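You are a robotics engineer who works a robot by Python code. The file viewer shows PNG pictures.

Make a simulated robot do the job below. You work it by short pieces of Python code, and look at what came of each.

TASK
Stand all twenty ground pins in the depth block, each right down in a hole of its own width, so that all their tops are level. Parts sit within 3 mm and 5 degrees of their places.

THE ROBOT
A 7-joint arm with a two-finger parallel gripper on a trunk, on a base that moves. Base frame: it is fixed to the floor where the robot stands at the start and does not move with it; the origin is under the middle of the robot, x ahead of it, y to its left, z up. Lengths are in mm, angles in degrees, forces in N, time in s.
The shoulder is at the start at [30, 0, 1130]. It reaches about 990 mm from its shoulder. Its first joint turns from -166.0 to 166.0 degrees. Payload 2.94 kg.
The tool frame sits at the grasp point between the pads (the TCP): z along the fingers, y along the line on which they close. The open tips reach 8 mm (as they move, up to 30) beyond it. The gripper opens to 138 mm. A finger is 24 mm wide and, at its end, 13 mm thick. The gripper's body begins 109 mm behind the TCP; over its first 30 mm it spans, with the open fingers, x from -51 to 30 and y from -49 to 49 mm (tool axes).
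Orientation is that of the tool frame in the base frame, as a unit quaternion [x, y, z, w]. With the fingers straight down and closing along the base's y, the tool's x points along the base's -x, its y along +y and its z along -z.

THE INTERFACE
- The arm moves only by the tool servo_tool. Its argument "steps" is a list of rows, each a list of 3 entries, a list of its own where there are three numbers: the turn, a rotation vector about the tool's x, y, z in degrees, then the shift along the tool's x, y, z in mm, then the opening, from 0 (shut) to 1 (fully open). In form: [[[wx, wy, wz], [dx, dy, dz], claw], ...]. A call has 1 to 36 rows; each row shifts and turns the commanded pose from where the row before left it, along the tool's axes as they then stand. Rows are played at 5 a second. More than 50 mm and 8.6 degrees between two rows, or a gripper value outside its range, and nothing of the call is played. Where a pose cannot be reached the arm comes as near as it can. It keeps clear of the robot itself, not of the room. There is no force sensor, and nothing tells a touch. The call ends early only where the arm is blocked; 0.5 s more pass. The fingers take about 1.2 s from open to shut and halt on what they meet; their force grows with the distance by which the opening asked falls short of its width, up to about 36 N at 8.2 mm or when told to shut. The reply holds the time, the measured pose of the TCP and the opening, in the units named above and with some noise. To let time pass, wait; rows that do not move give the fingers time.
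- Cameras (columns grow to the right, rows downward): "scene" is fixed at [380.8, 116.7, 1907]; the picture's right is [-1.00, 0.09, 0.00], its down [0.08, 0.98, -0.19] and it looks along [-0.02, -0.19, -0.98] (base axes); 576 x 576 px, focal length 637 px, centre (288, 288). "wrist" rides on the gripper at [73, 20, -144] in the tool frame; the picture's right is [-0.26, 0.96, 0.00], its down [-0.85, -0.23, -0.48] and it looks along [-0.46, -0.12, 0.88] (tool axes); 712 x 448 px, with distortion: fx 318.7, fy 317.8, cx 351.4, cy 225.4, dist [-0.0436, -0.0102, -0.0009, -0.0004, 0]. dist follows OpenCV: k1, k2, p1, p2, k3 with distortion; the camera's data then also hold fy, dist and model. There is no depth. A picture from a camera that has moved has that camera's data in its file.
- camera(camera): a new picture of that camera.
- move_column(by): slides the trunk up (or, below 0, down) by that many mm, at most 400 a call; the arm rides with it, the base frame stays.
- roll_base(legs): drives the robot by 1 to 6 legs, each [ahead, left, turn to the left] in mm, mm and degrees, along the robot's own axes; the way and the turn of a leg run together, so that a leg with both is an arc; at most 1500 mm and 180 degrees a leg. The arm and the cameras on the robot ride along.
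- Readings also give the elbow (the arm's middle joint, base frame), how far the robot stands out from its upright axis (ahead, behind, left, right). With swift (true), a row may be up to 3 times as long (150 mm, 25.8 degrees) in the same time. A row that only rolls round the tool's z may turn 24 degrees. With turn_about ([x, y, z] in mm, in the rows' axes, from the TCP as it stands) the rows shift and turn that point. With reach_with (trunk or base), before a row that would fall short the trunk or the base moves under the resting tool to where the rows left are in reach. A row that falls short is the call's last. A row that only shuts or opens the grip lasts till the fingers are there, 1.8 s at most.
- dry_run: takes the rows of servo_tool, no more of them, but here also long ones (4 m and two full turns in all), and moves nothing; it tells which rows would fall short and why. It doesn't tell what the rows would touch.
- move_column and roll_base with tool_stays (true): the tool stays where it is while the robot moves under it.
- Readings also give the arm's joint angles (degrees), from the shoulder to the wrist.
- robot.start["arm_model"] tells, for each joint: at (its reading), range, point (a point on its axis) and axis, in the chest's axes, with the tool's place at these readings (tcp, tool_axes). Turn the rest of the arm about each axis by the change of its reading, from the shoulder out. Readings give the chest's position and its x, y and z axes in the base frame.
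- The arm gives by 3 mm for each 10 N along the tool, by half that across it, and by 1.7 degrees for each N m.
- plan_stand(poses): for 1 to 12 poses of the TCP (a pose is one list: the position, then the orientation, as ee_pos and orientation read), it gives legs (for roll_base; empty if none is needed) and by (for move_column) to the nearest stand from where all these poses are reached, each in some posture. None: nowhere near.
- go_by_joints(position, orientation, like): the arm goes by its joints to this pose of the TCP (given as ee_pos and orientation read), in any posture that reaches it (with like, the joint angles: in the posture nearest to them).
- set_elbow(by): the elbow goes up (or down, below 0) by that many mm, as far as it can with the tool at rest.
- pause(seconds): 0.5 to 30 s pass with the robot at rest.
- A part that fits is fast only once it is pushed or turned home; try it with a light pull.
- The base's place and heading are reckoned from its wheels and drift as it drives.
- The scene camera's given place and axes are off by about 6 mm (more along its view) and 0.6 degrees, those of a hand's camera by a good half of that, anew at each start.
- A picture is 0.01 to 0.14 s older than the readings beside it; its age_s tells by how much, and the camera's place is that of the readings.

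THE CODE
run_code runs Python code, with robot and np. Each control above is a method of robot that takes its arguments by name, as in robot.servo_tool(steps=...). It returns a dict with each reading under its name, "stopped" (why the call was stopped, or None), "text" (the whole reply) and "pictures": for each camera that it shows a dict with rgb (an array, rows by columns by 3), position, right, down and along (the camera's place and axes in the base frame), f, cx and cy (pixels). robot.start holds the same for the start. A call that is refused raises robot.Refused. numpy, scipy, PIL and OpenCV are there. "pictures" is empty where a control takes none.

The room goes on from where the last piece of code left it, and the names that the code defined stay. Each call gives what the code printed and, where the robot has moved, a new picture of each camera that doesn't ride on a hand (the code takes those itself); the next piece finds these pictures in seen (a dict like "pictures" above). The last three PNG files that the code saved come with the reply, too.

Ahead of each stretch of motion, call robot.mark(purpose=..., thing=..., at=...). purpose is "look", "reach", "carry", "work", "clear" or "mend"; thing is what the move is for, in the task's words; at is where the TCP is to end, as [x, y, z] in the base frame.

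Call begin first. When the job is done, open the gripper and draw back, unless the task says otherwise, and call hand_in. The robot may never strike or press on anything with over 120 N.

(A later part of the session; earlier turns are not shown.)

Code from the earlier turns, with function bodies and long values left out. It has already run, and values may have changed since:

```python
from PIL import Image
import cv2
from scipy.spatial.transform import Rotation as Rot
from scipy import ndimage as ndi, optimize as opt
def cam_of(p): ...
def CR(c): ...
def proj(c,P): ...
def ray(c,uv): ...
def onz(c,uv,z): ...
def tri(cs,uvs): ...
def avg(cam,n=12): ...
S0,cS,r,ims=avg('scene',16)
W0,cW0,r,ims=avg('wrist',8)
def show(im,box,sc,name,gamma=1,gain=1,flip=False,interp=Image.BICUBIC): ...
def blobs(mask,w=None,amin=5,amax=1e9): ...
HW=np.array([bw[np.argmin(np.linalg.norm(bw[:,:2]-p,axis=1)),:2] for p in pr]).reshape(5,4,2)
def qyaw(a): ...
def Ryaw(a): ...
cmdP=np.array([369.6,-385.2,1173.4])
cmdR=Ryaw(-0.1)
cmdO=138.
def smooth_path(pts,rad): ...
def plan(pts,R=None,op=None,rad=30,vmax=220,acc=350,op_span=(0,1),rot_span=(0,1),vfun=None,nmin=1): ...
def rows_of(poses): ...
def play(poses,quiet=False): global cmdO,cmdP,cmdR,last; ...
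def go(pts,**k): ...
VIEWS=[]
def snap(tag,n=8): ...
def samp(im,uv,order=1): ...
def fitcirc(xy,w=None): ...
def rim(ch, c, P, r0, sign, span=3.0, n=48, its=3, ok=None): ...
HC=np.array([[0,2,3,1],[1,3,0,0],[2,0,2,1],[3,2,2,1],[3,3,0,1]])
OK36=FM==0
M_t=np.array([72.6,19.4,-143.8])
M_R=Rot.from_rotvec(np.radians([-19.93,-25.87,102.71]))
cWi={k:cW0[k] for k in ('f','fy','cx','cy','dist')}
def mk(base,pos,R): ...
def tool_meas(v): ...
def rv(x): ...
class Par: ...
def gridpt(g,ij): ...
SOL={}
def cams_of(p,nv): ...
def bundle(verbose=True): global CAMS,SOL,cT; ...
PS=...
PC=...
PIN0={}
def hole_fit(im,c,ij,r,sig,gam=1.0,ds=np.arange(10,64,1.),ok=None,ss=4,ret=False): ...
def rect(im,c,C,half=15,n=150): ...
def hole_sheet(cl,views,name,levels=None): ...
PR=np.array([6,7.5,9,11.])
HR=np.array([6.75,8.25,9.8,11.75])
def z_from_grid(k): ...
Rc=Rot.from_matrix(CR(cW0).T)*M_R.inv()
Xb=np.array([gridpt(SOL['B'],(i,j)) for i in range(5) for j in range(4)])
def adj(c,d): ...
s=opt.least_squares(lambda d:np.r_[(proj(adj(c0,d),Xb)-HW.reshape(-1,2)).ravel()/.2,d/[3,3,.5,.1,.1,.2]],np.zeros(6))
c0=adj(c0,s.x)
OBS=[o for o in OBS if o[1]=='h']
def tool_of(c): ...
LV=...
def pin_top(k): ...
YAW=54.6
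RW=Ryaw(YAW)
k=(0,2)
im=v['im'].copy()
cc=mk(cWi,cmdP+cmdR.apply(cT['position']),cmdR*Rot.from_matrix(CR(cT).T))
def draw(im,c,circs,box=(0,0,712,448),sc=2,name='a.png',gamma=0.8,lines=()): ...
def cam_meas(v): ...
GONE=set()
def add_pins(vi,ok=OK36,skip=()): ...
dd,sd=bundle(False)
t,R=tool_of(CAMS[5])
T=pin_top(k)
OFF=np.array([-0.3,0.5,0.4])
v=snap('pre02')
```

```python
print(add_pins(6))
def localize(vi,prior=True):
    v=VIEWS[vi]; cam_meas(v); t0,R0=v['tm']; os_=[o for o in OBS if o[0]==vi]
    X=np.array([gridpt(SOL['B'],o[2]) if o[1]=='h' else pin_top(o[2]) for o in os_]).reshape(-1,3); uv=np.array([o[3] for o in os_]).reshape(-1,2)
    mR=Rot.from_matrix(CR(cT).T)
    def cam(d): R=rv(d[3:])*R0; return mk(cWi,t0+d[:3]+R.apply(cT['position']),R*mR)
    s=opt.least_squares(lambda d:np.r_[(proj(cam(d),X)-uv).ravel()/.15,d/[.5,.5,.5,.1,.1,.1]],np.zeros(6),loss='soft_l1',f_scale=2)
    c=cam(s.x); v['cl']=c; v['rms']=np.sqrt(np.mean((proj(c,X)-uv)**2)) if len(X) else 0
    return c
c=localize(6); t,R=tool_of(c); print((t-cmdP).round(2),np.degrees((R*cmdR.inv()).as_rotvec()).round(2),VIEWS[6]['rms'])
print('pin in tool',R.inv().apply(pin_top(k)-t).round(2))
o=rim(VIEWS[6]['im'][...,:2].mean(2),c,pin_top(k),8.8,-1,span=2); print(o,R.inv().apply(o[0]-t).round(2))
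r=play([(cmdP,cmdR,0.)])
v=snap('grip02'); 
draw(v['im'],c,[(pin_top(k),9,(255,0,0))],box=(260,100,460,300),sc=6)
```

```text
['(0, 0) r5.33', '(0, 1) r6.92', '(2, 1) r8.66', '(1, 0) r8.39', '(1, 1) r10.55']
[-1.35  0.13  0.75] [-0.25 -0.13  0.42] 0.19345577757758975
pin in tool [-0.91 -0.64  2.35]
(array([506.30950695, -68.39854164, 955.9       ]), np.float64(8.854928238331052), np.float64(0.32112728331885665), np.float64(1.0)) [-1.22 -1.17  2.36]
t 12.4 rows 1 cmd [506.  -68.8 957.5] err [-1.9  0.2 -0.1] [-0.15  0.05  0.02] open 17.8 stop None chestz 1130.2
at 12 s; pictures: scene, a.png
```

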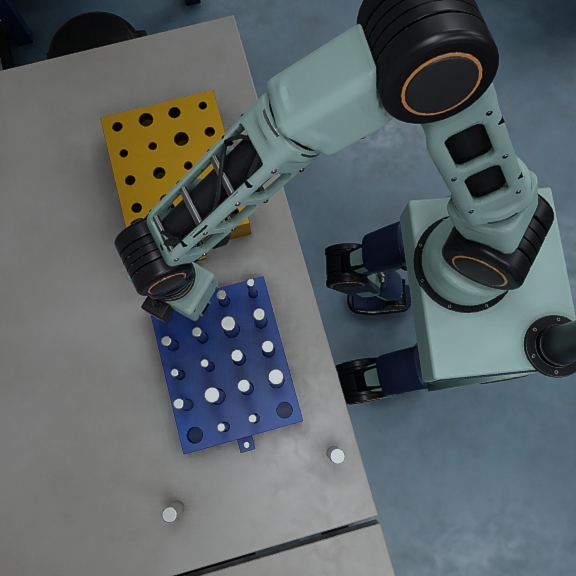

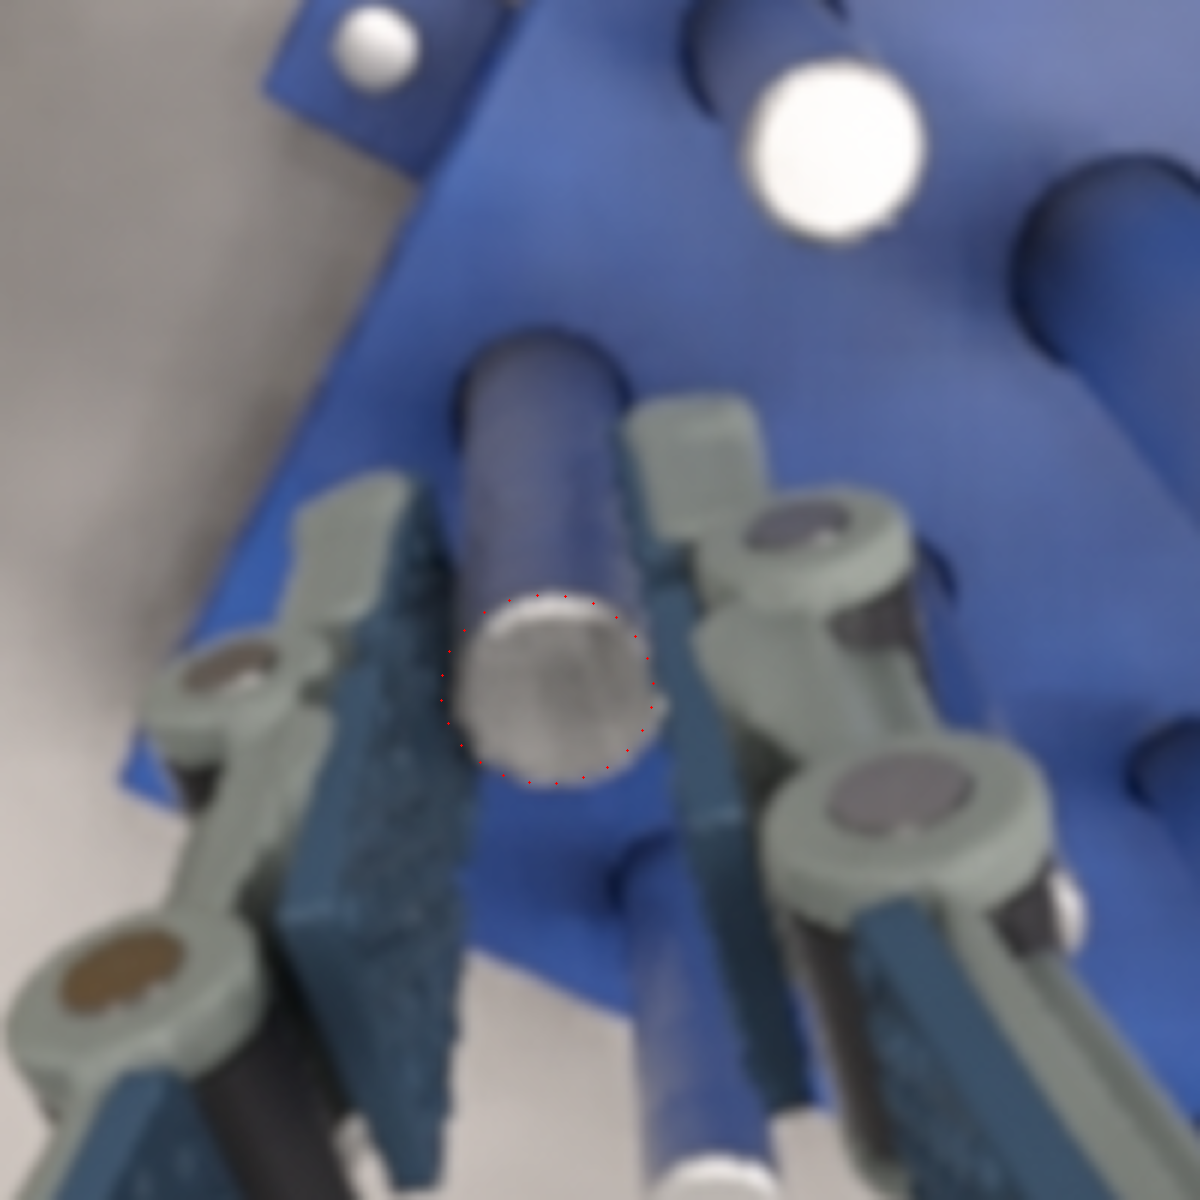

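```python
FLOOR=872.; PLACED={}; TOPZ=972.
def hole(ij): return gridpt(SOL['B'],ij)
LOOSE={'A':np.array([311,183,941.]),'B':np.array([558.5,235,933.])}
def standing(skip=()):
    o=[(pin_top(q),PR[PC[q]]) for q in LV if q not in GONE and q not in skip and q not in LOOSE]
    o+=[(LOOSE[q],11.) for q in LOOSE if q not in GONE and q not in skip]
    o+=[(np.r_[hole(h)[:2],TOPZ],PR[HC[h]]) for h in PLACED if ('h',h) not in skip]
    return o
def segdist(p,a,b):
    a=a[:2];b=b[:2];p=p[:2]; t=np.clip((p-a)@(b-a)/((b-a)@(b-a)+1e-9),0,1); return np.linalg.norm(a+t*(b-a)-p)
def clearance(poses,held=None,skip=()):
    # held: (radius, how far its foot is below the TCP)
    pts=[cmdP]+[p[0] for p in poses]; Rs=[cmdR]+[p[1] for p in poses]; ops=[cmdO]+[p[2] for p in poses]; best=(1e9,None)
    for a in range(len(pts)-1):
        for t in np.linspace(0,1,6):
            p=pts[a]*(1-t)+pts[a+1]*t; R=Rs[a+1]; op=max(ops[a],ops[a+1],2*held[0] if held else 0)
            for T,r in standing(skip):
                q=R.inv().apply(T-p)
                if np.hypot(q[0],q[1])>120: continue
                ds=[]
                if held: ds.append((np.hypot(q[0],q[1])-r-held[0],q[2]-held[1]))
                ds.append((np.hypot(max(abs(q[0])-14,0),max(abs(abs(q[1])-(op/2+11))-11,0))-r,q[2]-31))
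                for dl,dz in ds:
                    d=np.hypot(max(dl,0),max(dz,0)) if max(dl,dz)>0 else max(dl,dz)
                    if d<best[0]: best=(round(float(d),1),p.round(),T.round())
    return best
def carry_plan(H,r,foot,gap,skip=()):
    S=cmdP.copy(); obs=[T[2] for T,rr in standing(skip) if segdist(T,S,H)<r+rr+14]
    zc=max([924+34]+[z+16 for z in obs])+foot
    E=np.r_[H[:2],H[2]+gap+foot]
    up=zc-S[2]; dn=zc-E[2]
    def vf(P,s): return np.where(s<18,70,np.where(s>s[-1]-12,70,1e9))
    return plan([np.r_[S[:2],zc],np.r_[E[:2],zc],E],rad=[(min(up-28,45),65),(65,min(dn-4,40))],vfun=vf,vmax=235,acc=420)
GONE.add(k); h=(3,2); foot=cmdP[2]+0.7-FLOOR
pin_xy=RW.apply([-1.0,0,0])
ps=carry_plan(hole(h)-OFF-pin_xy,9,foot,12)
print(np.round([p[0] for p in ps])); print(clearance(ps,(9,foot+8)))
robot.mark(purpose='carry',thing='ground pin, 18 mm wide, middle length',at=list(hole(h)+[0,0,foot-38]))
play(ps)
v=snap('hov32',12); c=cam_meas(v); t,R=v['tm']
draw(v['im'],c,[(hole((i,j)),HR[HC[i,j]],(255,0,0)) for i in range(5) for j in range(4)],box=(150,0,712,350),sc=3,name='a.png')
draw(v['im'],c,[(hole(h),HR[2],(255,0,0)),(t+R.apply([-1,0,foot]),9,(0,255,0))],box=(305,115,395,245),sc=10,name='b.png')
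```

```text
[[ 506.  -69.  965.]
 [ 506.  -69.  979.]
 [ 506.  -69. 1005.]
 [ 508.  -80. 1029.]
 [ 513. -109. 1042.]
 [ 520. -152. 1044.]
 [ 527. -197. 1044.]
 [ 533. -229. 1039.]
 [ 535. -243. 1029.]
 [ 535. -243. 1022.]]
(12.5, array([506., -69., 971.]), array([458., -76., 940.]))
t 14.9 rows 10 cmd [ 535.2 -243.3 1021.7] err [ 0.3  0.9 -0.1] [-0.2  -0.11 -0.09] open 17.8 stop None chestz 1130.1
at 15 s; pictures: scene, a.png, b.png
```

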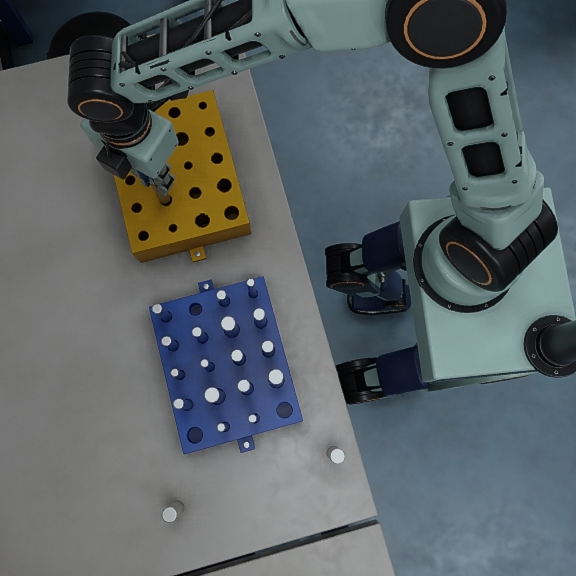

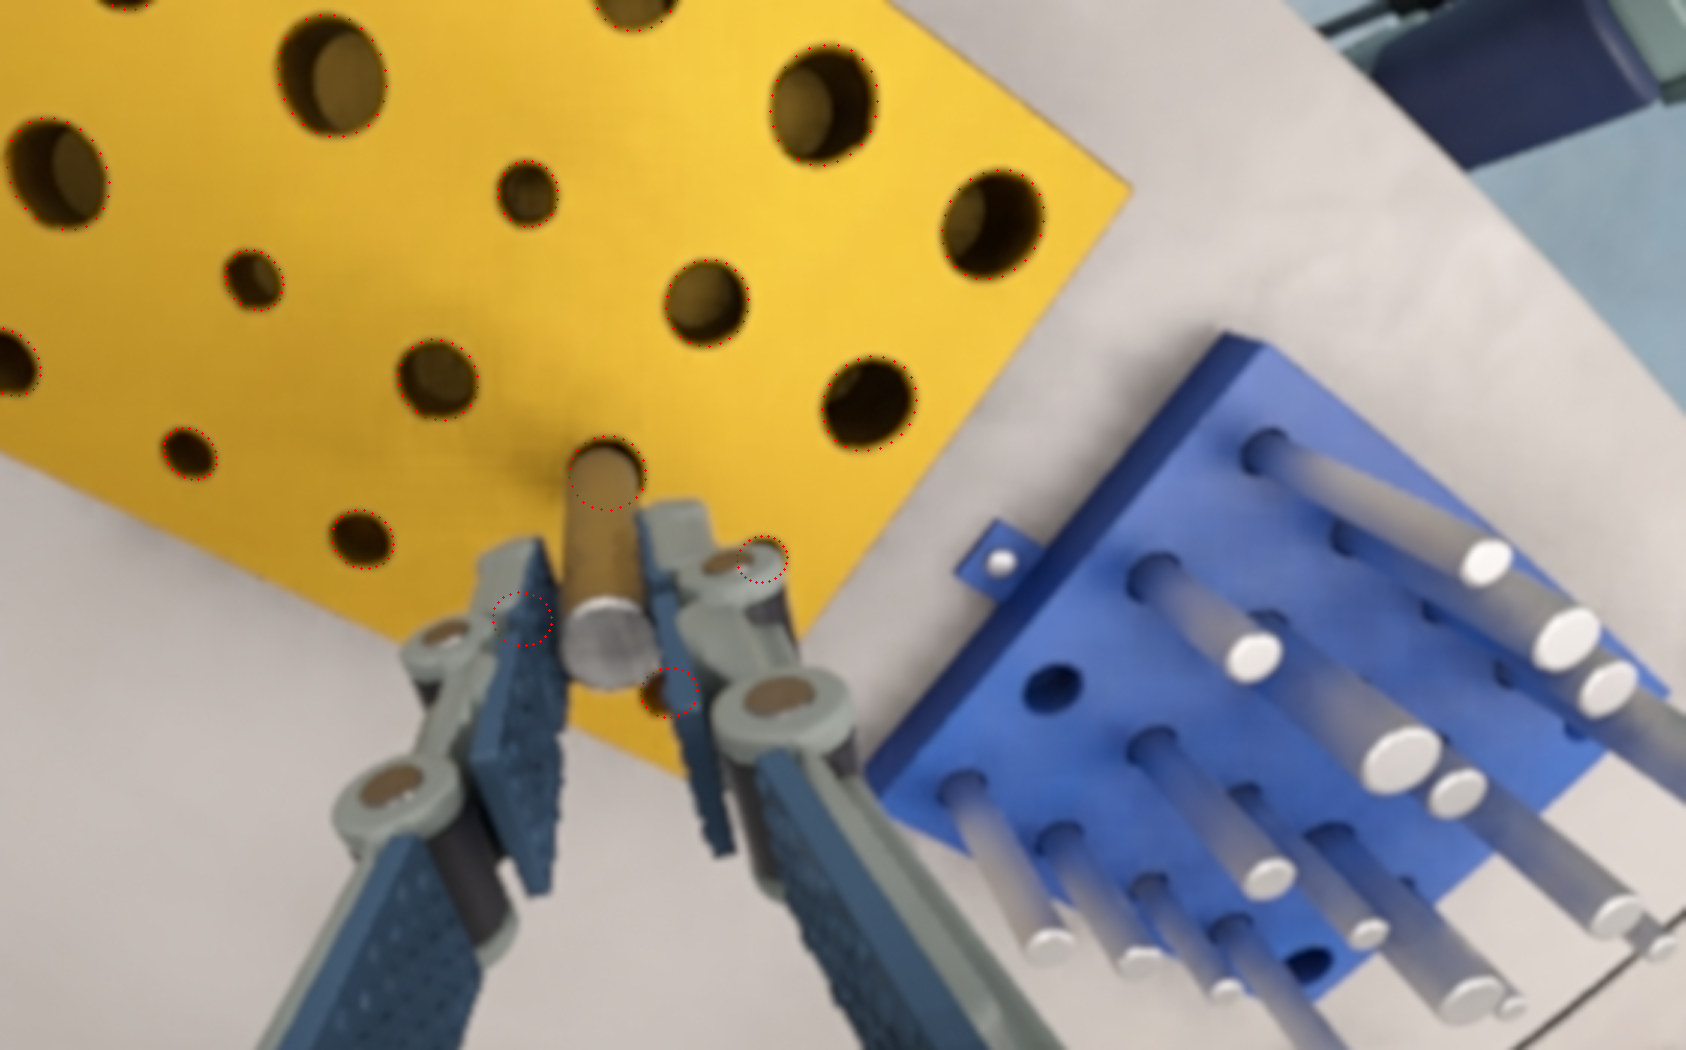

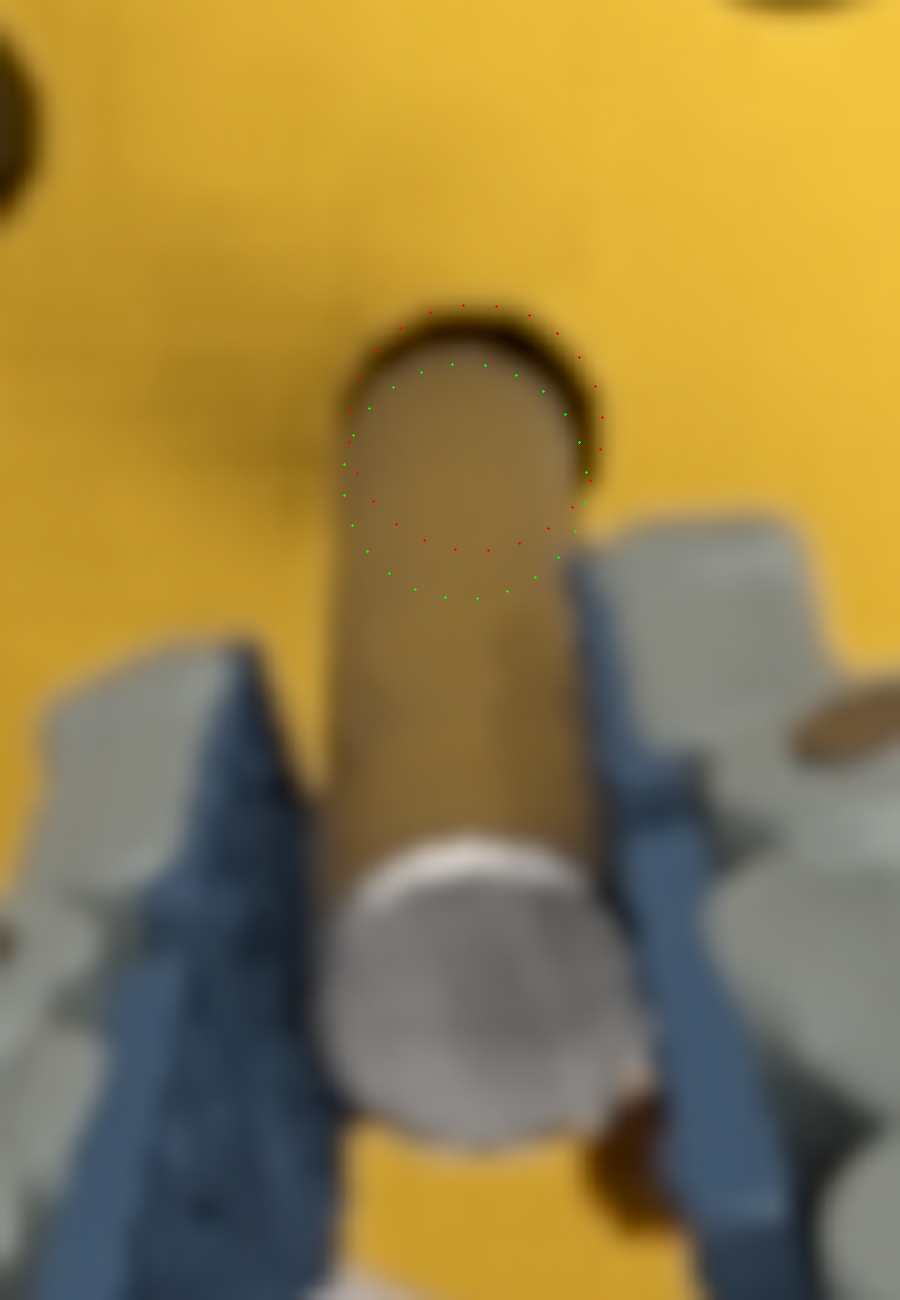

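```python
def fmask(op):
    FM=np.zeros((448,712),np.uint8); s=(36-op)/18.
    L=np.array([(583,368),(630,358),(660,430),(625,610),(600,640),(555,810),(390,830),(468,550),(525,440)],float)
    Rr=np.array([(752,328),(808,316),(815,345),(865,350),(875,420),(932,450),(935,510),(1070,750),(930,745),(815,560)],float)
    L+=np.outer(s*np.interp(L[:,1],[360,550,800],[33,50,30]),[1,-.25]); Rr-=np.outer(s*np.interp(Rr[:,1],[330,470,750],[32,56,30]),[1,-.2])
    for poly in (L,Rr,np.array([(100,896),(370,820),(950,728),(1260,705),(1424,860),(1424,896)])): cv2.fillPoly(FM,[np.int32(poly/2)],1)
    if op<30: cv2.fillPoly(FM,[np.int32([(335,140),(368,140),(378,245),(325,245)])],1)
    return FM==0
def occl_mask(c,skip=()):
    m=np.zeros((448,712),np.uint8); th=np.linspace(0,2*np.pi,16); D=np.stack([np.cos(th),np.sin(th),0*th],1)
    for h_ in PLACED:
        if h_ in skip: continue
        X=np.vstack([hole(h_)+D*(PR[HC[h_]]+2),np.r_[hole(h_)[:2],TOPZ+3]+D*(PR[HC[h_]]+2)])
        q=(X-c['position'])@CR(c).T
        if (np.hypot(q[:,0],q[:,1])/q[:,2]).max()>1.7 or q[:,2].min()<0: continue
        cv2.fillConvexPoly(m,cv2.convexHull(np.int32(proj(c,X))),1)
    return m==0
def add_holes(vi,ok,skip=()):
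    v=VIEWS[vi]; c=cam_meas(v); n=[]; ok=ok&occl_mask(c); v['ok']=ok
    for i in range(5):
        for j in range(4):
            if (i,j) in PLACED or (i,j) in skip: continue
            o=rim(v['im'][...,0],c,hole((i,j)),HR[HC[i,j]],1,span=3,ok=ok)
            if o and o[2]<0.33 and o[3]>0.85 and abs(o[1]-HR[HC[i,j]])<0.6 and np.linalg.norm(o[0]-hole((i,j)))<2.5:
                OBS.append((vi,'h',(i,j),proj(c,o[0]))); n.append('%d%d r%.2f'%(i,j,o[1]))
    return n
vi=len(VIEWS)-1; GONE.discard(k)
print(add_holes(vi,fmask(18),skip=[h])); GONE.add(k); print(add_pins(vi,fmask(18)))
dd,sd=bundle(False)
for q in('S','M','B','T','fz','v%d'%vi): print(q,SOL[q].round(2),sd[q].round(2))
print({a:round(float(np.sqrt(np.mean(e**2))),2) for a,e in dd.items()})
c=CAMS[vi]; t,R=tool_of(c); print((t-cmdP).round(2),np.degrees((R*cmdR.inv()).as_rotvec()).round(2))
print('hole in tool',R.inv().apply(hole(h)-t).round(2))
S1,_,_,_=avg('scene',12)
show(S1,(145,175,185,215),22,'a.png',gamma=0.6)
draw(S1,CAMS[-1],[(hole(h),HR[2],(255,0,0)),(t+R.apply([-1,0,foot]),9,(0,255,0)),(t+R.apply([-1,0,foot+6]),9,(0,255,255))],box=(145,175,185,215),sc=22,name='b.png',gamma=0.6)
g=gridpt(SOL['T'],(0,2))
draw(S1,CAMS[-1],[(np.r_[g[:2],885],10,(255,0,0)),(np.r_[g[:2],872],10,(0,255,0)),(np.r_[g[:2],863],10,(0,255,255))],box=(180,295,210,325),sc=28,name='c.png',gamma=0.7)
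```

```text
['02 r11.59', '03 r7.92', '11 r11.85', '12 r6.70', '13 r6.47', '21 r6.86', '22 r9.69', '23 r7.90', '30 r11.73', '31 r9.89', '40 r11.78', '41 r11.42']
['(1, 1) r10.93']
S [  1.75  -2.22 -11.09  -0.21   0.51  -0.69] [1.64 1.61 1.98 0.1  0.09 0.08]
M [-1.94 -1.47  2.21 -0.12 -0.83 -0.02] [0.45 0.28 1.23 0.05 0.06 0.08]
B [ 465.29 -400.15  923.89    9.73   47.94   47.98] [0.49 0.37 1.31 0.08 0.07 0.07]
T [411.15 -84.65 884.05   9.69  47.89  47.87] [0.5  0.51 3.89 0.12 0.15 0.13]
fz [28.76  7.69 11.68  0.63] [1.34 0.97 0.19 0.33]
v8 [-0.16  0.07  0.1   0.03  0.1   0.06] [0.23 0.22 0.23 0.06 0.08 0.04]
{0: 0.06, 1: 0.15, 2: 0.12, 3: 0.15, 4: 0.08, -1: 0.05, 5: 0.05, 6: 0.04, 8: 0.1, 'f': 0.41}
[0.02 0.44 1.01] [-0.2  -0.07 -0.1 ]
hole in tool [-1.02  0.59 98.77]
at 15 s; pictures: a.png, b.png, c.png
```

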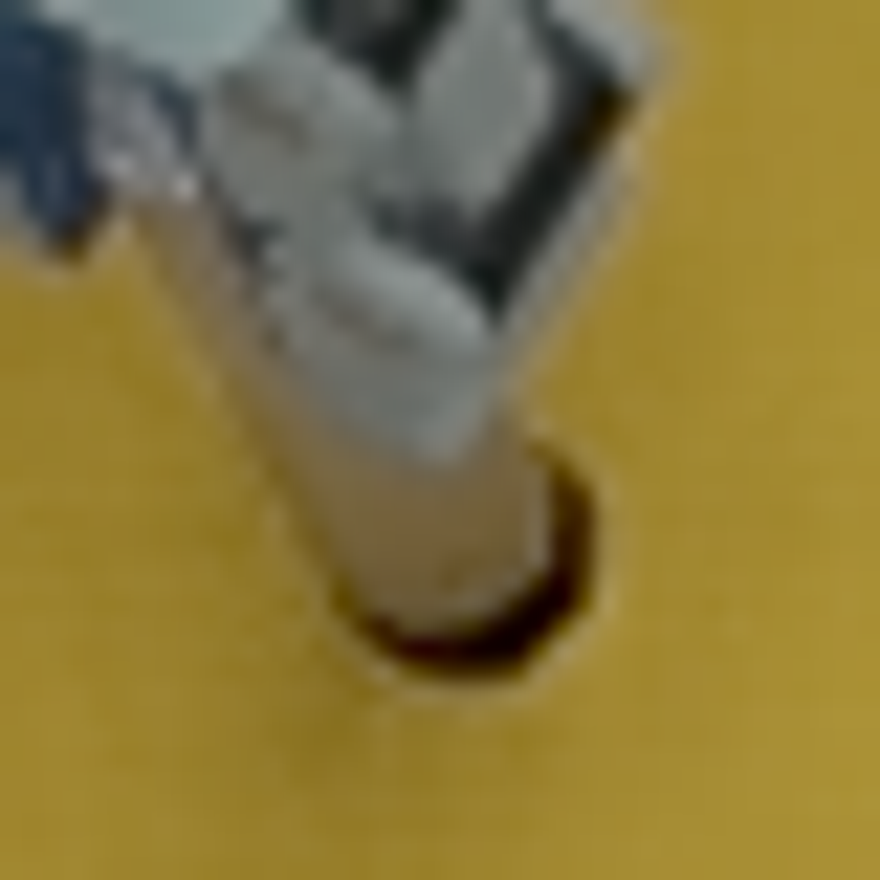

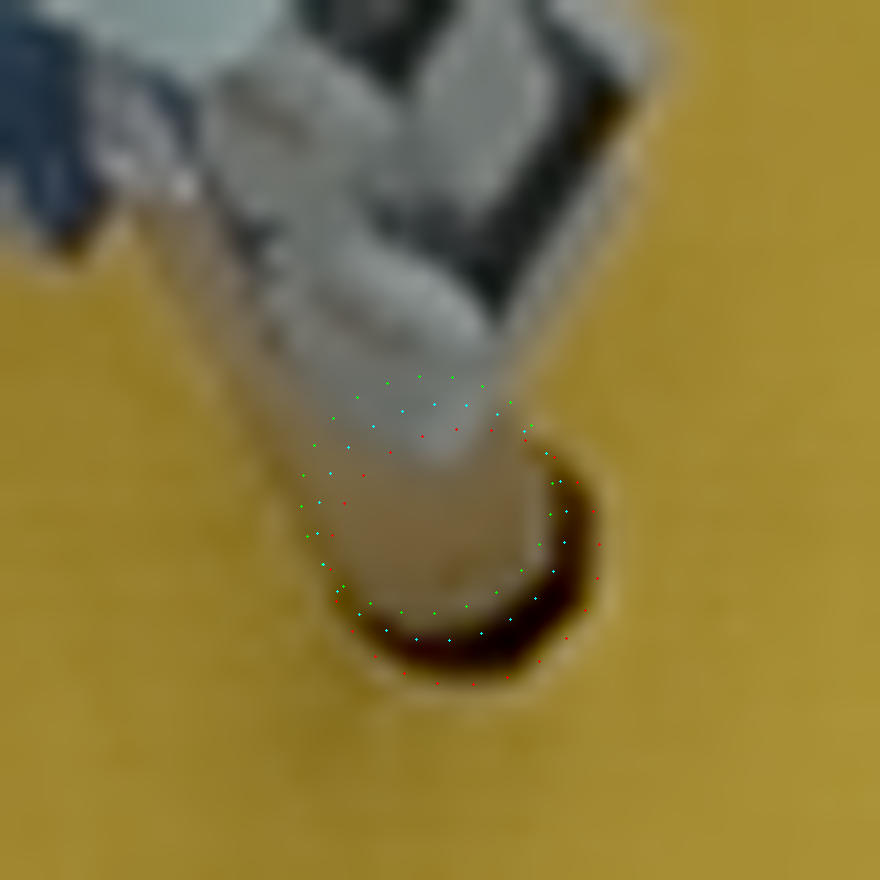

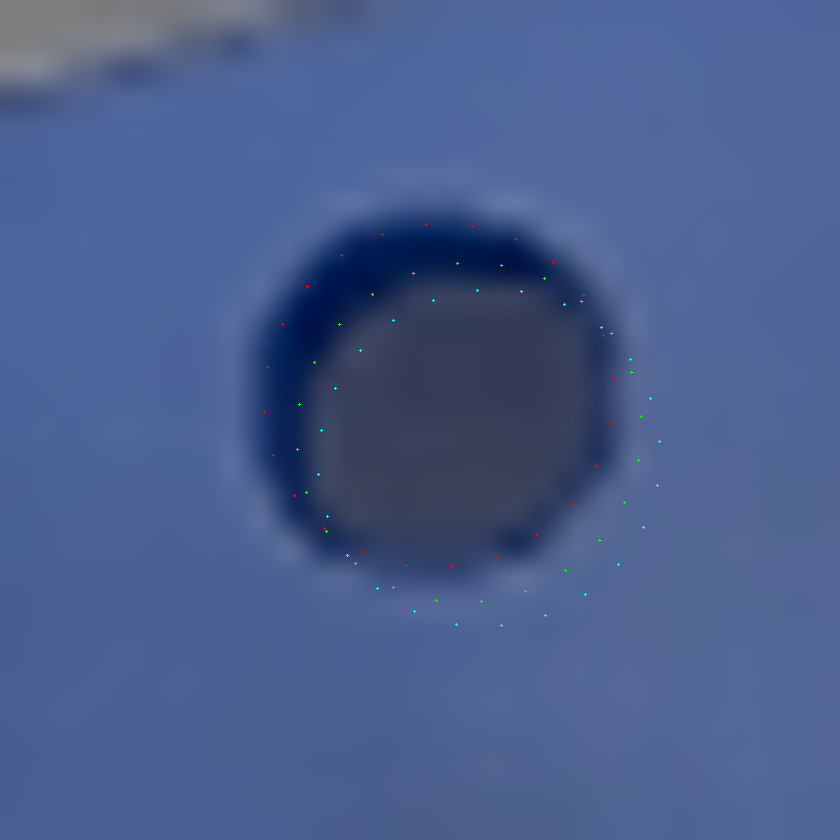

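```python
def cyl_sd(o,D,F,ax,r,L=200):
    # signed lateral distance (mm) of rays from a cylinder that ends at foot F and runs up along ax
    w=o-F; wa=w@ax; Da=D@ax; wp=w-wa*ax; Dp=D-Da[...,None]*ax
    tc=-(Dp@wp)/np.maximum((Dp*Dp).sum(-1),1e-12); t0=-wa/Da; t1=(L-wa)/Da
    t=np.clip(tc,np.minimum(t0,t1),np.maximum(t0,t1))
    return np.linalg.norm(wp+t[...,None]*Dp,axis=-1)-r
def foot_fit(im,c,Hc,rh,F0,ax,r,sig0=0.9,gam=1.0,ok=None,ss=3,freeH=True,ext=4.5,name=None,vmax=None):
    th=np.linspace(0,2*np.pi,24); Dd=np.stack([np.cos(th),np.sin(th),0*th],1)
    uv=np.vstack([proj(c,Hc+(rh+ext)*Dd),proj(c,F0+(r+ext)*Dd)])
    x0,y0=np.floor(uv.min(0)-4).astype(int); x1,y1=np.ceil(uv.max(0)+5).astype(int)
    xs=x0+(np.arange((x1-x0)*ss)+.5)/ss-.5; ys=y0+(np.arange((y1-y0)*ss)+.5)/ss-.5
    G=np.stack(np.meshgrid(xs,ys),-1); D=ray(c,G); Q=onz(c,G,Hc[2])[...,:2]; px=np.linalg.norm(Q[0,1]-Q[0,0])
    gx,gy=np.meshgrid(np.arange(x0,x1),np.arange(y0,y1)); Gp=np.stack([gx,gy],-1).astype(float)
    Qp=onz(c,Gp,Hc[2])[...,:2]-Hc[:2]; Qf=onz(c,Gp,F0[2])[...,:2]-F0[:2]
    m=(np.linalg.norm(Qp,axis=-1)<rh+ext)|(np.linalg.norm(Qf,axis=-1)<r+ext)
    e1=(c['position']-F0)[:2]; e1/=np.linalg.norm(e1); e2=np.array([-e1[1],e1[0]])
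    a_=Qf@e1/r; b_=Qf@e2/r
    m&=a_>-0.75
    if ok is not None: m&=ok[gy,gx]
    I=255*(np.clip(im[y0:y1,x0:x1],0,255)/255)**gam
    def model(p,full=False):
        def down(a): return ndi.gaussian_filter(a,abs(p[4])*ss,mode='nearest').reshape(y1-y0,ss,x1-x0,ss).mean((1,3))
        pin=np.clip(.5-cyl_sd(c['position'],D,F0+[p[0],p[1],0],ax,r)/px,0,1)
        ho=np.clip(.5-(np.linalg.norm(Q-Hc[:2]-p[2:4],axis=-1)-rh)/px,0,1)*(1-pin)
        P_,H_=down(pin),down(ho); Y=1-P_-H_
        A=np.stack([P_,P_*a_,P_*b_,P_*b_*b_,H_,Y,Y*a_,Y*b_,Y*a_*b_,Y*b_*b_,Y*a_*a_],-1)
        x=np.linalg.lstsq(A[m],I[m],rcond=None)[0]
        if full: return A@x
        return np.r_[(A[m]@x-I[m]).ravel(),p[2:4]*(3 if freeH else 1e3)]
    s=opt.least_squares(model,[0,0,0,0,sig0],diff_step=None,x_scale=1,loss='soft_l1',f_scale=4,method='trf',jac=lambda p:np.stack([(model(p+d)-model(p-d))/.06 for d in np.eye(5)*.03],1))
    if name:
        M=np.where(m[...,None],model(s.x,True),I); a=np.hstack([I,M,np.clip(128+4*(I-M),0,255)]); Image.fromarray(np.clip(a,0,255).astype(np.uint8)).resize((a.shape[1]*8,a.shape[0]*8),0).save(name)
    return F0+[s.x[0],s.x[1],0],Hc+[s.x[2],s.x[3],0],abs(s.x[4]),np.sqrt(np.mean(s.fun**2))
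def finger_ok(op):
    ok=np.ones((448,712),bool); s=(36-op)/18.
    ok[int(163+4.5*s)-4:,int(378.8-17*s)-3:]=False
    ok[int(182-3.5*s)-4:,:int(313.3+16.5*s)+6]=False
    return ok
ax=R.apply([0,0,-1])
for gam in (1.0,1.5,2.2):
  for dz in (0,4,8):
    F,Hh,sg,e=foot_fit(v['im'],c,hole(h),9.75,t+R.apply([-0.5,0,foot+dz]),ax,9,gam=gam,ok=finger_ok(18),name='a.png' if (gam,dz)==(1.0,4) else None)
    F2,Hh2,sg2,e2=foot_fit(S1,CAMS[-1],hole(h),9.75,t+R.apply([-0.5,0,foot+dz]),ax,9,sig0=.3,gam=gam,name='b.png' if (gam,dz)==(1.0,4) else None)
    print(gam,dz,'wrist foot',R.inv().apply(F-t).round(2),'rel',R.inv().apply(F-Hh).round(2),'dH',(Hh-hole(h)).round(2),round(sg,2),round(e,2),'| scene rel',R.inv().apply(F2-Hh2).round(2),(Hh2-hole(h)).round(2),round(sg2,2),round(e2,2))
for dz in (2,):
    o=rim(v['im'][...,2],c,t+R.apply([-1,0,2.4]),8.8,-1,span=2); print('top',R.inv().apply(o[0]-t).round(2),o[1:])
```

```text
1.0 0 wrist foot [ 0.21 -0.14 86.2 ] rel [  1.68  -0.56 -12.57] dH [0.4  0.25 0.  ] 1.11 4.16 | scene rel [ -1.12   0.69 -12.58] [ 0.14 -0.37  0.  ] 0.28 6.02
1.0 4 wrist foot [-0.8  -0.39 90.2 ] rel [ 0.66 -0.78 -8.57] dH [0.41 0.24 0.  ] 1.13 3.89 | scene rel [-0.34 -0.61 -8.58] [ 0.14 -0.36  0.  ] 0.28 5.78
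1.0 8 wrist foot [-1.16 -0.24 94.2 ] rel [ 0.66 -0.34 -4.57] dH [0.87 0.36 0.  ] 1.46 3.84 | scene rel [ 0.49 -1.93 -4.57] [ 0.15 -0.36  0.  ] 0.27 5.37
1.5 0 wrist foot [-0.14 -0.27 86.2 ] rel [  1.08  -0.91 -12.57] dH [0.08 0.18 0.  ] 1.02 4.02 | scene rel [ -1.     0.4  -12.58] [ 0.07 -0.25  0.  ] 0.24 4.08
1.5 4 wrist foot [-1.14 -0.57 90.2 ] rel [ 0.07 -1.2  -8.57] dH [0.08 0.17 0.  ] 1.03 3.82 | scene rel [-0.25 -0.89 -8.57] [ 0.08 -0.25  0.  ] 0.23 3.89
1.5 8 wrist foot [-8.50e-01 -1.00e-02  9.42e+01] rel [ 0.96 -0.16 -4.57] dH [0.82 0.38 0.  ] 1.62 3.89 | scene rel [ 0.56 -2.17 -4.57] [ 0.09 -0.26  0.  ] 0.23 3.6
2.2 0 wrist foot [-0.51 -0.27 86.2 ] rel [  0.53  -1.12 -12.57] dH [-0.21  0.16  0.  ] 0.92 3.71 | scene rel [ -0.86  -0.   -12.58] [-0.08 -0.03  0.  ] 0.18 2.33
2.2 4 wrist foot [-1.46 -0.66 90.2 ] rel [-0.44 -1.5  -8.57] dH [-0.21  0.15  0.  ] 0.92 3.63 | scene rel [-0.2  -1.25 -8.57] [-0.06 -0.05  0.  ] 0.18 2.23
2.2 8 wrist foot [-0.44  0.21 94.2 ] rel [ 1.17 -0.07 -4.57] dH [0.6 0.3 0. ] 1.64 3.76 | scene rel [ 0.55 -2.54 -4.57] [-0.06 -0.06  0.  ] 0.17 2.1
top [-1.39  0.68  2.4 ] (np.float64(8.80483181479796), np.float64(0.6680106889905315), np.float64(0.9583333333333334))
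at 15 s; pictures: a.png, b.png
```

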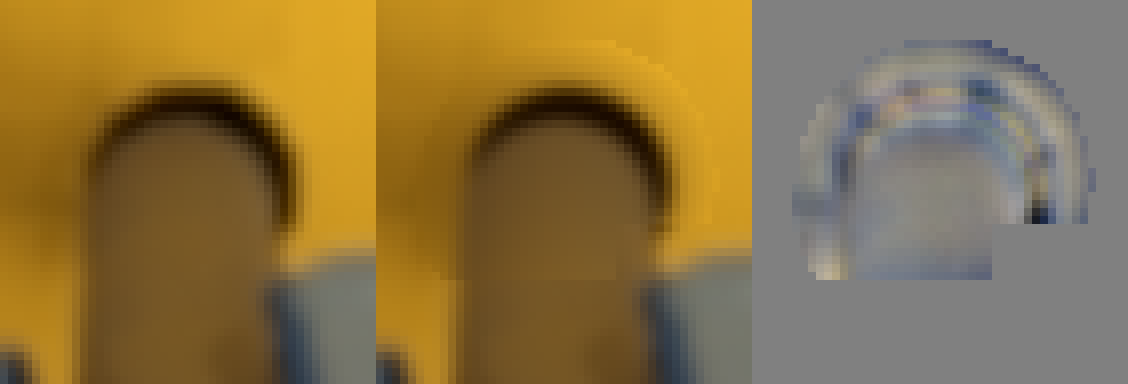

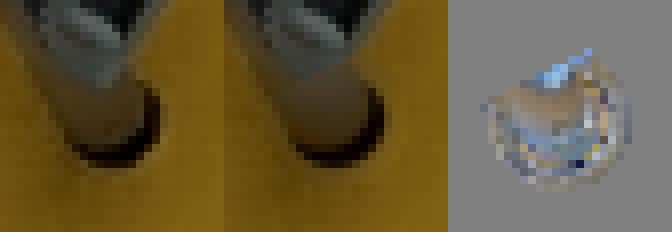

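```python
def srgb2lin(I):
    x=np.clip(I,0,255)/255; return 255*np.where(x<=0.04045,x/12.92,((x+0.055)/1.055)**2.4)
def disc_fit(im,c,Hc,rh,gam,ss=3,ext=3.5,sig0=.9):
    th=np.linspace(0,2*np.pi,24); Dd=np.stack([np.cos(th),np.sin(th),0*th],1)
    uv=proj(c,Hc+(rh+ext)*Dd); x0,y0=np.floor(uv.min(0)-4).astype(int); x1,y1=np.ceil(uv.max(0)+5).astype(int)
    if x0<0 or y0<0 or x1>im.shape[1] or y1>im.shape[0]: return None
    xs=x0+(np.arange((x1-x0)*ss)+.5)/ss-.5; ys=y0+(np.arange((y1-y0)*ss)+.5)/ss-.5
    G=np.stack(np.meshgrid(xs,ys),-1); Q=onz(c,G,Hc[2])[...,:2]-Hc[:2]; px=np.linalg.norm(Q[0,1]-Q[0,0])
    gx,gy=np.meshgrid(np.arange(x0,x1),np.arange(y0,y1)); Qp=onz(c,np.stack([gx,gy],-1).astype(float),Hc[2])[...,:2]-Hc[:2]
    m=abs(np.linalg.norm(Qp,axis=-1)-rh)<ext
    I=255*(np.clip(im[y0:y1,x0:x1,:2].mean(2),0,255)/255)**gam; a_,b_=Qp[...,0]/rh,Qp[...,1]/rh
    def model(p):
        H_=ndi.gaussian_filter(np.clip(.5-(np.linalg.norm(Q-p[:2],axis=-1)-p[2])/px,0,1),abs(p[3])*ss,mode='nearest').reshape(y1-y0,ss,x1-x0,ss).mean((1,3)); Y=1-H_
        A=np.stack([H_,H_*a_,H_*b_,Y,Y*a_,Y*b_],-1)[m]; return A@np.linalg.lstsq(A,I[m],rcond=None)[0]-I[m]
    s=opt.least_squares(model,[0,0,rh,sig0],jac=lambda p:np.stack([(model(p+d)-model(p-d))/.06 for d in np.eye(4)*.03],1))
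    return s.x,np.sqrt(np.mean(s.fun**2))/np.ptp(I[m]),px*ss
for gam in (1,1.6,2.2,2.6):
    print('gam',gam)
    for vj,hh in [(8,(4,0)),(8,(3,0)),(8,(3,1)),(8,(2,1)),(8,(2,3)),(8,(1,3)),(1,(2,0)),(1,(2,1)),(0,(2,0)),(0,(2,1)),(0,(3,3))]:
        o=disc_fit(VIEWS[vj]['im'],CAMS[vj],hole(hh),HR[HC[hh]],gam)
        if o: print('  ',vj,hh,HC[hh],o[0].round(2),round(o[1],4),round(o[2],2))
    for hh in [(2,0),(2,1),(3,3),(4,1)]:
        o=disc_fit(S0,CAMS[-1],hole(hh),HR[HC[hh]],gam,sig0=.3,ext=5); print('   S',hh,o[0].round(2),round(o[1],4))
```

```text
gam 1
   8 (4, 0) 3 [-0.06  0.12 11.82  1.46] 0.04 0.68
   8 (3, 0) 3 [ 0.11 -0.04 11.8   1.54] 0.049 0.64
   8 (3, 1) 2 [ 0.07 -0.18  9.99  1.27] 0.0299 0.69
   8 (2, 1) 0 [0.1  0.12 6.98 1.27] 0.0237 0.66
   8 (2, 3) 1 [ 0.08 -0.05  8.08  1.35] 0.0484 0.78
   8 (1, 3) 0 [ 0.26 -0.08  6.64  1.38] 0.0405 0.77
   1 (2, 0) 2 [-0.03 -0.    9.43  1.48] 0.0403 0.81
   1 (2, 1) 0 [-0.07  0.4   6.55  1.28] 0.0708 0.87
   0 (2, 0) 2 [0.32 0.12 9.2  1.34] 0.0391 1.25
   0 (2, 1) 0 [1.68 0.94 6.48 1.74] 0.0199 1.32
   0 (3, 3) 1 [2.19 1.12 8.09 1.68] 0.04 1.45
   S (2, 0) [-0.01 -0.06  9.53  0.41] 0.0421
   S (2, 1) [ 0.08 -0.12  6.84  0.4 ] 0.0424
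   S (3, 3) [0.18 0.02 8.19 0.38] 0.0363
   S (4, 1) [1.000e-02 1.600e-01 1.156e+01 4.500e-01] 0.0594
gam 1.6
   8 (4, 0) 3 [-0.08  0.2  12.12  1.29] 0.0302 0.68
   8 (3, 0) 3 [1.000e-02 7.000e-02 1.207e+01 1.350e+00] 0.0441 0.64
   8 (3, 1) 2 [ 0.09 -0.02 10.22  1.16] 0.0249 0.69
   8 (2, 1) 0 [0.1  0.09 7.2  1.2 ] 0.0221 0.66
   8 (2, 3) 1 [ 0.05 -0.07  8.38  1.25] 0.0482 0.78
   8 (1, 3) 0 [ 0.23 -0.08  6.96  1.25] 0.0398 0.77
   1 (2, 0) 2 [-0.06 -0.01  9.85  1.32] 0.0431 0.81
   1 (2, 1) 0 [-0.12  0.3   6.93  1.11] 0.0856 0.87
   0 (2, 0) 2 [ 0.13 -0.01  9.73  1.19] 0.0379 1.25
   0 (2, 1) 0 [0.33 0.28 6.97 1.2 ] 0.0284 1.32
   0 (3, 3) 1 [0.43 0.34 8.5  1.12] 0.0447 1.45
   S (2, 0) [ 0.01 -0.12  9.83  0.26] 0.0478
   S (2, 1) [ 0.06 -0.16  7.14  0.21] 0.0475
   S (3, 3) [ 0.19 -0.02  8.45  0.25] 0.0432
   S (4, 1) [ 0.04  0.03 11.84  0.3 ] 0.0609
gam 2.2
   8 (4, 0) 3 [-0.09  0.23 12.32  1.15] 0.0262 0.68
   8 (3, 0) 3 [-0.03  0.12 12.26  1.21] 0.0412 0.64
   8 (3, 1) 2 [ 0.11  0.06 10.4   1.06] 0.0223 0.69
   8 (2, 1) 0 [0.11 0.07 7.38 1.11] 0.0236 0.66
   8 (2, 3) 1 [ 0.04 -0.03  8.64  1.15] 0.0489 0.78
   8 (1, 3) 0 [ 0.23 -0.09  7.19  1.14] 0.0394 0.77
   1 (2, 0) 2 [-0.03 -0.   10.13  1.19] 0.0452 0.81
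   1 (2, 1) 0 [-0.14  0.3   7.19  1.01] 0.0961 0.87
   0 (2, 0) 2 [ 0.02 -0.09 10.09  1.09] 0.0372 1.25
   0 (2, 1) 0 [0.23 0.28 7.39 1.12] 0.0268 1.32
   0 (3, 3) 1 [0.23 0.25 8.86 1.07] 0.0423 1.45
   S (2, 0) [ 0.05 -0.12 10.01  0.13] 0.0508
   S (2, 1) [ 0.07 -0.17  7.28 -0.01] 0.0532
   S (3, 3) [ 0.2  -0.01  8.64  0.14] 0.0485
   S (4, 1) [ 0.09 -0.03 12.05  0.19] 0.0624
gam 2.6
   8 (4, 0) 3 [-0.09  0.25 12.43  1.08] 0.0256 0.68
   8 (3, 0) 3 [-0.04  0.15 12.35  1.14] 0.0404 0.64
   8 (3, 1) 2 [ 0.11  0.09 10.5   1.01] 0.0216 0.69
   8 (2, 1) 0 [0.11 0.06 7.47 1.06] 0.0252 0.66
   8 (2, 3) 1 [ 0.04 -0.06  8.74  1.09] 0.0496 0.78
   8 (1, 3) 0 [ 0.25 -0.07  7.31  1.08] 0.0395 0.77
   1 (2, 0) 2 [-4.000e-02  1.000e-02  1.027e+01  1.130e+00] 0.0462 0.81
   1 (2, 1) 0 [-0.1   0.35  7.34  0.95] 0.101 0.87
   0 (2, 0) 2 [-0.03 -0.11 10.29  1.04] 0.0363 1.25
   0 (2, 1) 0 [0.17 0.14 7.55 1.04] 0.0258 1.32
   0 (3, 3) 1 [0.23 0.27 9.12 1.08] 0.0404 1.45
   S (2, 0) [ 7.000e-02 -1.400e-01  1.007e+01 -1.000e-02] 0.0539
   S (2, 1) [ 0.05 -0.15  7.36  0.01] 0.058
   S (3, 3) [ 0.22 -0.03  8.7   0.06] 0.0515
   S (4, 1) [ 0.12 -0.03 12.13  0.13] 0.0633
at 15 s; pictures: none, as the robot has not moved
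```

```python
HRT=PR+1.2
def foot_fit(im,c,Hc,rh,F0,ax,r,sig=1.08,ok=None,ss=3,ext=4.0,name=None,hw=2.):
    th=np.linspace(0,2*np.pi,24); Dd=np.stack([np.cos(th),np.sin(th),0*th],1)
    uv=np.vstack([proj(c,Hc+(rh+ext)*Dd),proj(c,F0+(r+ext)*Dd)])
    x0,y0=np.floor(uv.min(0)-4).astype(int); x1,y1=np.ceil(uv.max(0)+5).astype(int)
    xs=x0+(np.arange((x1-x0)*ss)+.5)/ss-.5; ys=y0+(np.arange((y1-y0)*ss)+.5)/ss-.5
    G=np.stack(np.meshgrid(xs,ys),-1); D=ray(c,G); Q=onz(c,G,Hc[2])[...,:2]; px=np.linalg.norm(Q[0,1]-Q[0,0])
    gx,gy=np.meshgrid(np.arange(x0,x1),np.arange(y0,y1)); Gp=np.stack([gx,gy],-1).astype(float)
    Qp=onz(c,Gp,Hc[2])[...,:2]-Hc[:2]; Qf=onz(c,Gp,F0[2])[...,:2]-F0[:2]
    m=(np.linalg.norm(Qp,axis=-1)<rh+ext)|(np.linalg.norm(Qf,axis=-1)<r+ext)
    e1=(c['position']-F0)[:2]; e1/=np.linalg.norm(e1); e2=np.array([-e1[1],e1[0]])
    a_=Qf@e1/r; b_=Qf@e2/r
    m&=a_>-0.75
    if ok is not None: m&=ok[gy,gx]
    Ig=np.clip(im[y0:y1,x0:x1]@np.array([.299,.587,.114]),1,255); I=(Ig/255)**2.2
    W=1/(2.2*(np.maximum(Ig,50)/255)**1.2/255); hc=(13/255)**2.2
    def model(p,full=False):
        def down(a): return ndi.gaussian_filter(a,sig*ss,mode='nearest').reshape(y1-y0,ss,x1-x0,ss).mean((1,3))
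        pin=np.clip(.5-cyl_sd(c['position'],D,F0+[p[0],p[1],0],ax,r)/px,0,1)
        ho=np.clip(.5-(np.linalg.norm(Q-Hc[:2]-p[2:4],axis=-1)-rh)/px,0,1)*(1-pin)
        P_,H_=down(pin),down(ho); Y=1-P_-H_
        A=np.stack([P_,P_*a_,P_*b_,P_*b_*b_,Y,Y*a_,Y*b_,Y*a_*b_,Y*b_*b_,Y*a_*a_],-1); y=I-hc*H_
        Aw=A[m]*W[m][:,None]; x=np.linalg.lstsq(Aw,(y*W)[m],rcond=None)[0]
        if full: return 255*np.clip(A@x+hc*H_,0,1)**(1/2.2)
        return np.r_[Aw@x-(y*W)[m],p[2:4]*hw]
    s=opt.least_squares(model,[0,0,0,0],loss='soft_l1',f_scale=4,jac=lambda p:np.stack([(model(p+d)-model(p-d))/.06 for d in np.eye(4)*.03],1))
    if name:
        M=np.where(m,model(s.x,True),Ig); a=np.hstack([Ig*1.3,M*1.3,np.clip(128+4*(Ig-M),0,255)]); Image.fromarray(np.clip(a,0,255).astype(np.uint8)).resize((a.shape[1]*8,a.shape[0]*8),0).save(name)
    return F0+[s.x[0],s.x[1],0],Hc+[s.x[2],s.x[3],0],np.sqrt(np.mean(s.fun**2))
for sg in (0.95,1.1):
  for dz in (2,3,4,5):
    F,Hh,e=foot_fit(v['im'],c,hole(h),10.2,t+R.apply([-1,0,foot+dz]),ax,9,sig=sg,ok=finger_ok(18),name='a.png' if dz==4 else None)
    F2,Hh2,e2=foot_fit(S1,CAMS[-1],hole(h),10.2,t+R.apply([-1,0,foot+dz]),ax,9,sig=.15,name='b.png' if dz==4 else None)
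    print(sg,dz,'wrist foot',R.inv().apply(F-t).round(2),'rel',R.inv().apply(F-Hh).round(2),'dH',(Hh-hole(h)).round(2),round(e,2),'| scene rel',R.inv().apply(F2-Hh2).round(2),(Hh2-hole(h)).round(2),round(e2,2))
```

```text
0.95 2 wrist foot [-0.82 -0.61 88.2 ] rel [  0.53  -1.12 -10.57] dH [0.26 0.22 0.  ] 3.2 | scene rel [ -0.75  -0.31 -10.58] [ 0.11 -0.36  0.  ] 4.14
0.95 3 wrist foot [-1.09 -0.68 89.2 ] rel [ 0.26 -1.18 -9.57] dH [0.26 0.21 0.  ] 3.15 | scene rel [-0.56 -0.62 -9.58] [ 0.12 -0.37  0.  ] 4.13
0.95 4 wrist foot [-1.33 -0.76 90.2 ] rel [ 0.02 -1.26 -8.57] dH [0.26 0.21 0.  ] 3.06 | scene rel [-0.34 -0.96 -8.57] [ 0.12 -0.37  0.  ] 4.15
0.95 5 wrist foot [-1.6  -0.82 91.2 ] rel [-0.25 -1.33 -7.57] dH [0.26 0.21 0.  ] 3.02 | scene rel [-0.1  -1.29 -7.57] [ 0.12 -0.37  0.  ] 4.11
1.1 2 wrist foot [-0.91 -0.63 88.2 ] rel [  0.37  -1.19 -10.57] dH [0.17 0.19 0.  ] 3.67 | scene rel [ -0.75  -0.31 -10.58] [ 0.11 -0.36  0.  ] 4.14
1.1 3 wrist foot [-1.17 -0.69 89.2 ] rel [ 0.1  -1.26 -9.57] dH [0.17 0.19 0.  ] 3.63 | scene rel [-0.56 -0.62 -9.58] [ 0.12 -0.37  0.  ] 4.13
1.1 4 wrist foot [-1.41 -0.78 90.2 ] rel [-0.14 -1.35 -8.57] dH [0.17 0.18 0.  ] 3.55 | scene rel [-0.34 -0.96 -8.57] [ 0.12 -0.37  0.  ] 4.15
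1.1 5 wrist foot [-1.68 -0.85 91.2 ] rel [-0.41 -1.41 -7.57] dH [0.17 0.18 0.  ] 3.51 | scene rel [-0.1  -1.29 -7.57] [ 0.12 -0.37  0.  ] 4.11
at 15 s; pictures: a.png, b.png
```

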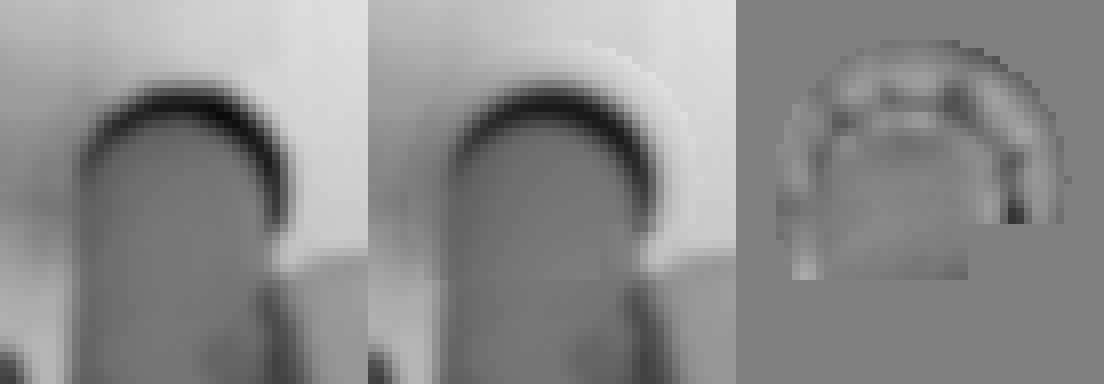

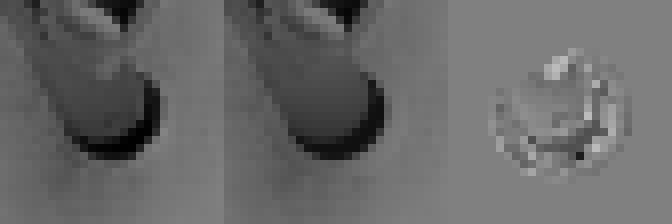

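```python
FLOOR=867.5
corr=R.apply([0.15,1.3,0]); corr[2]=0
P0=cmdP.copy()
ps=[(P0+corr+[0,0,-dz],cmdR,0.) for dz in (1.5,5,10,15)]
play(ps)
v=snap('in32',8); vi=len(VIEWS)-1
add_holes(vi,fmask(18),skip=[h]); c=localize(vi); t,R=tool_of(c)
print((t-cmdP).round(2),np.degrees((R*cmdR.inv()).as_rotvec()).round(2),v['rms'])
print('hole in tool',R.inv().apply(hole(h)-t).round(2))
draw(v['im'],c,[],box=(305,115,395,245),sc=8,name='b.png')
```

```text
t 15.9 rows 4 cmd [ 534.1 -242.7 1006.7] err [ 0.6  1.1 -0.8] [-0.15  0.05  0.07] open 17.8 stop None chestz 1130.0
[0.25 0.33 0.04] [-0.25 -0.08 -0.03] 0.11412005708932381
hole in tool [-1.16 -0.46 82.81]
at 16 s; pictures: scene, b.png
```

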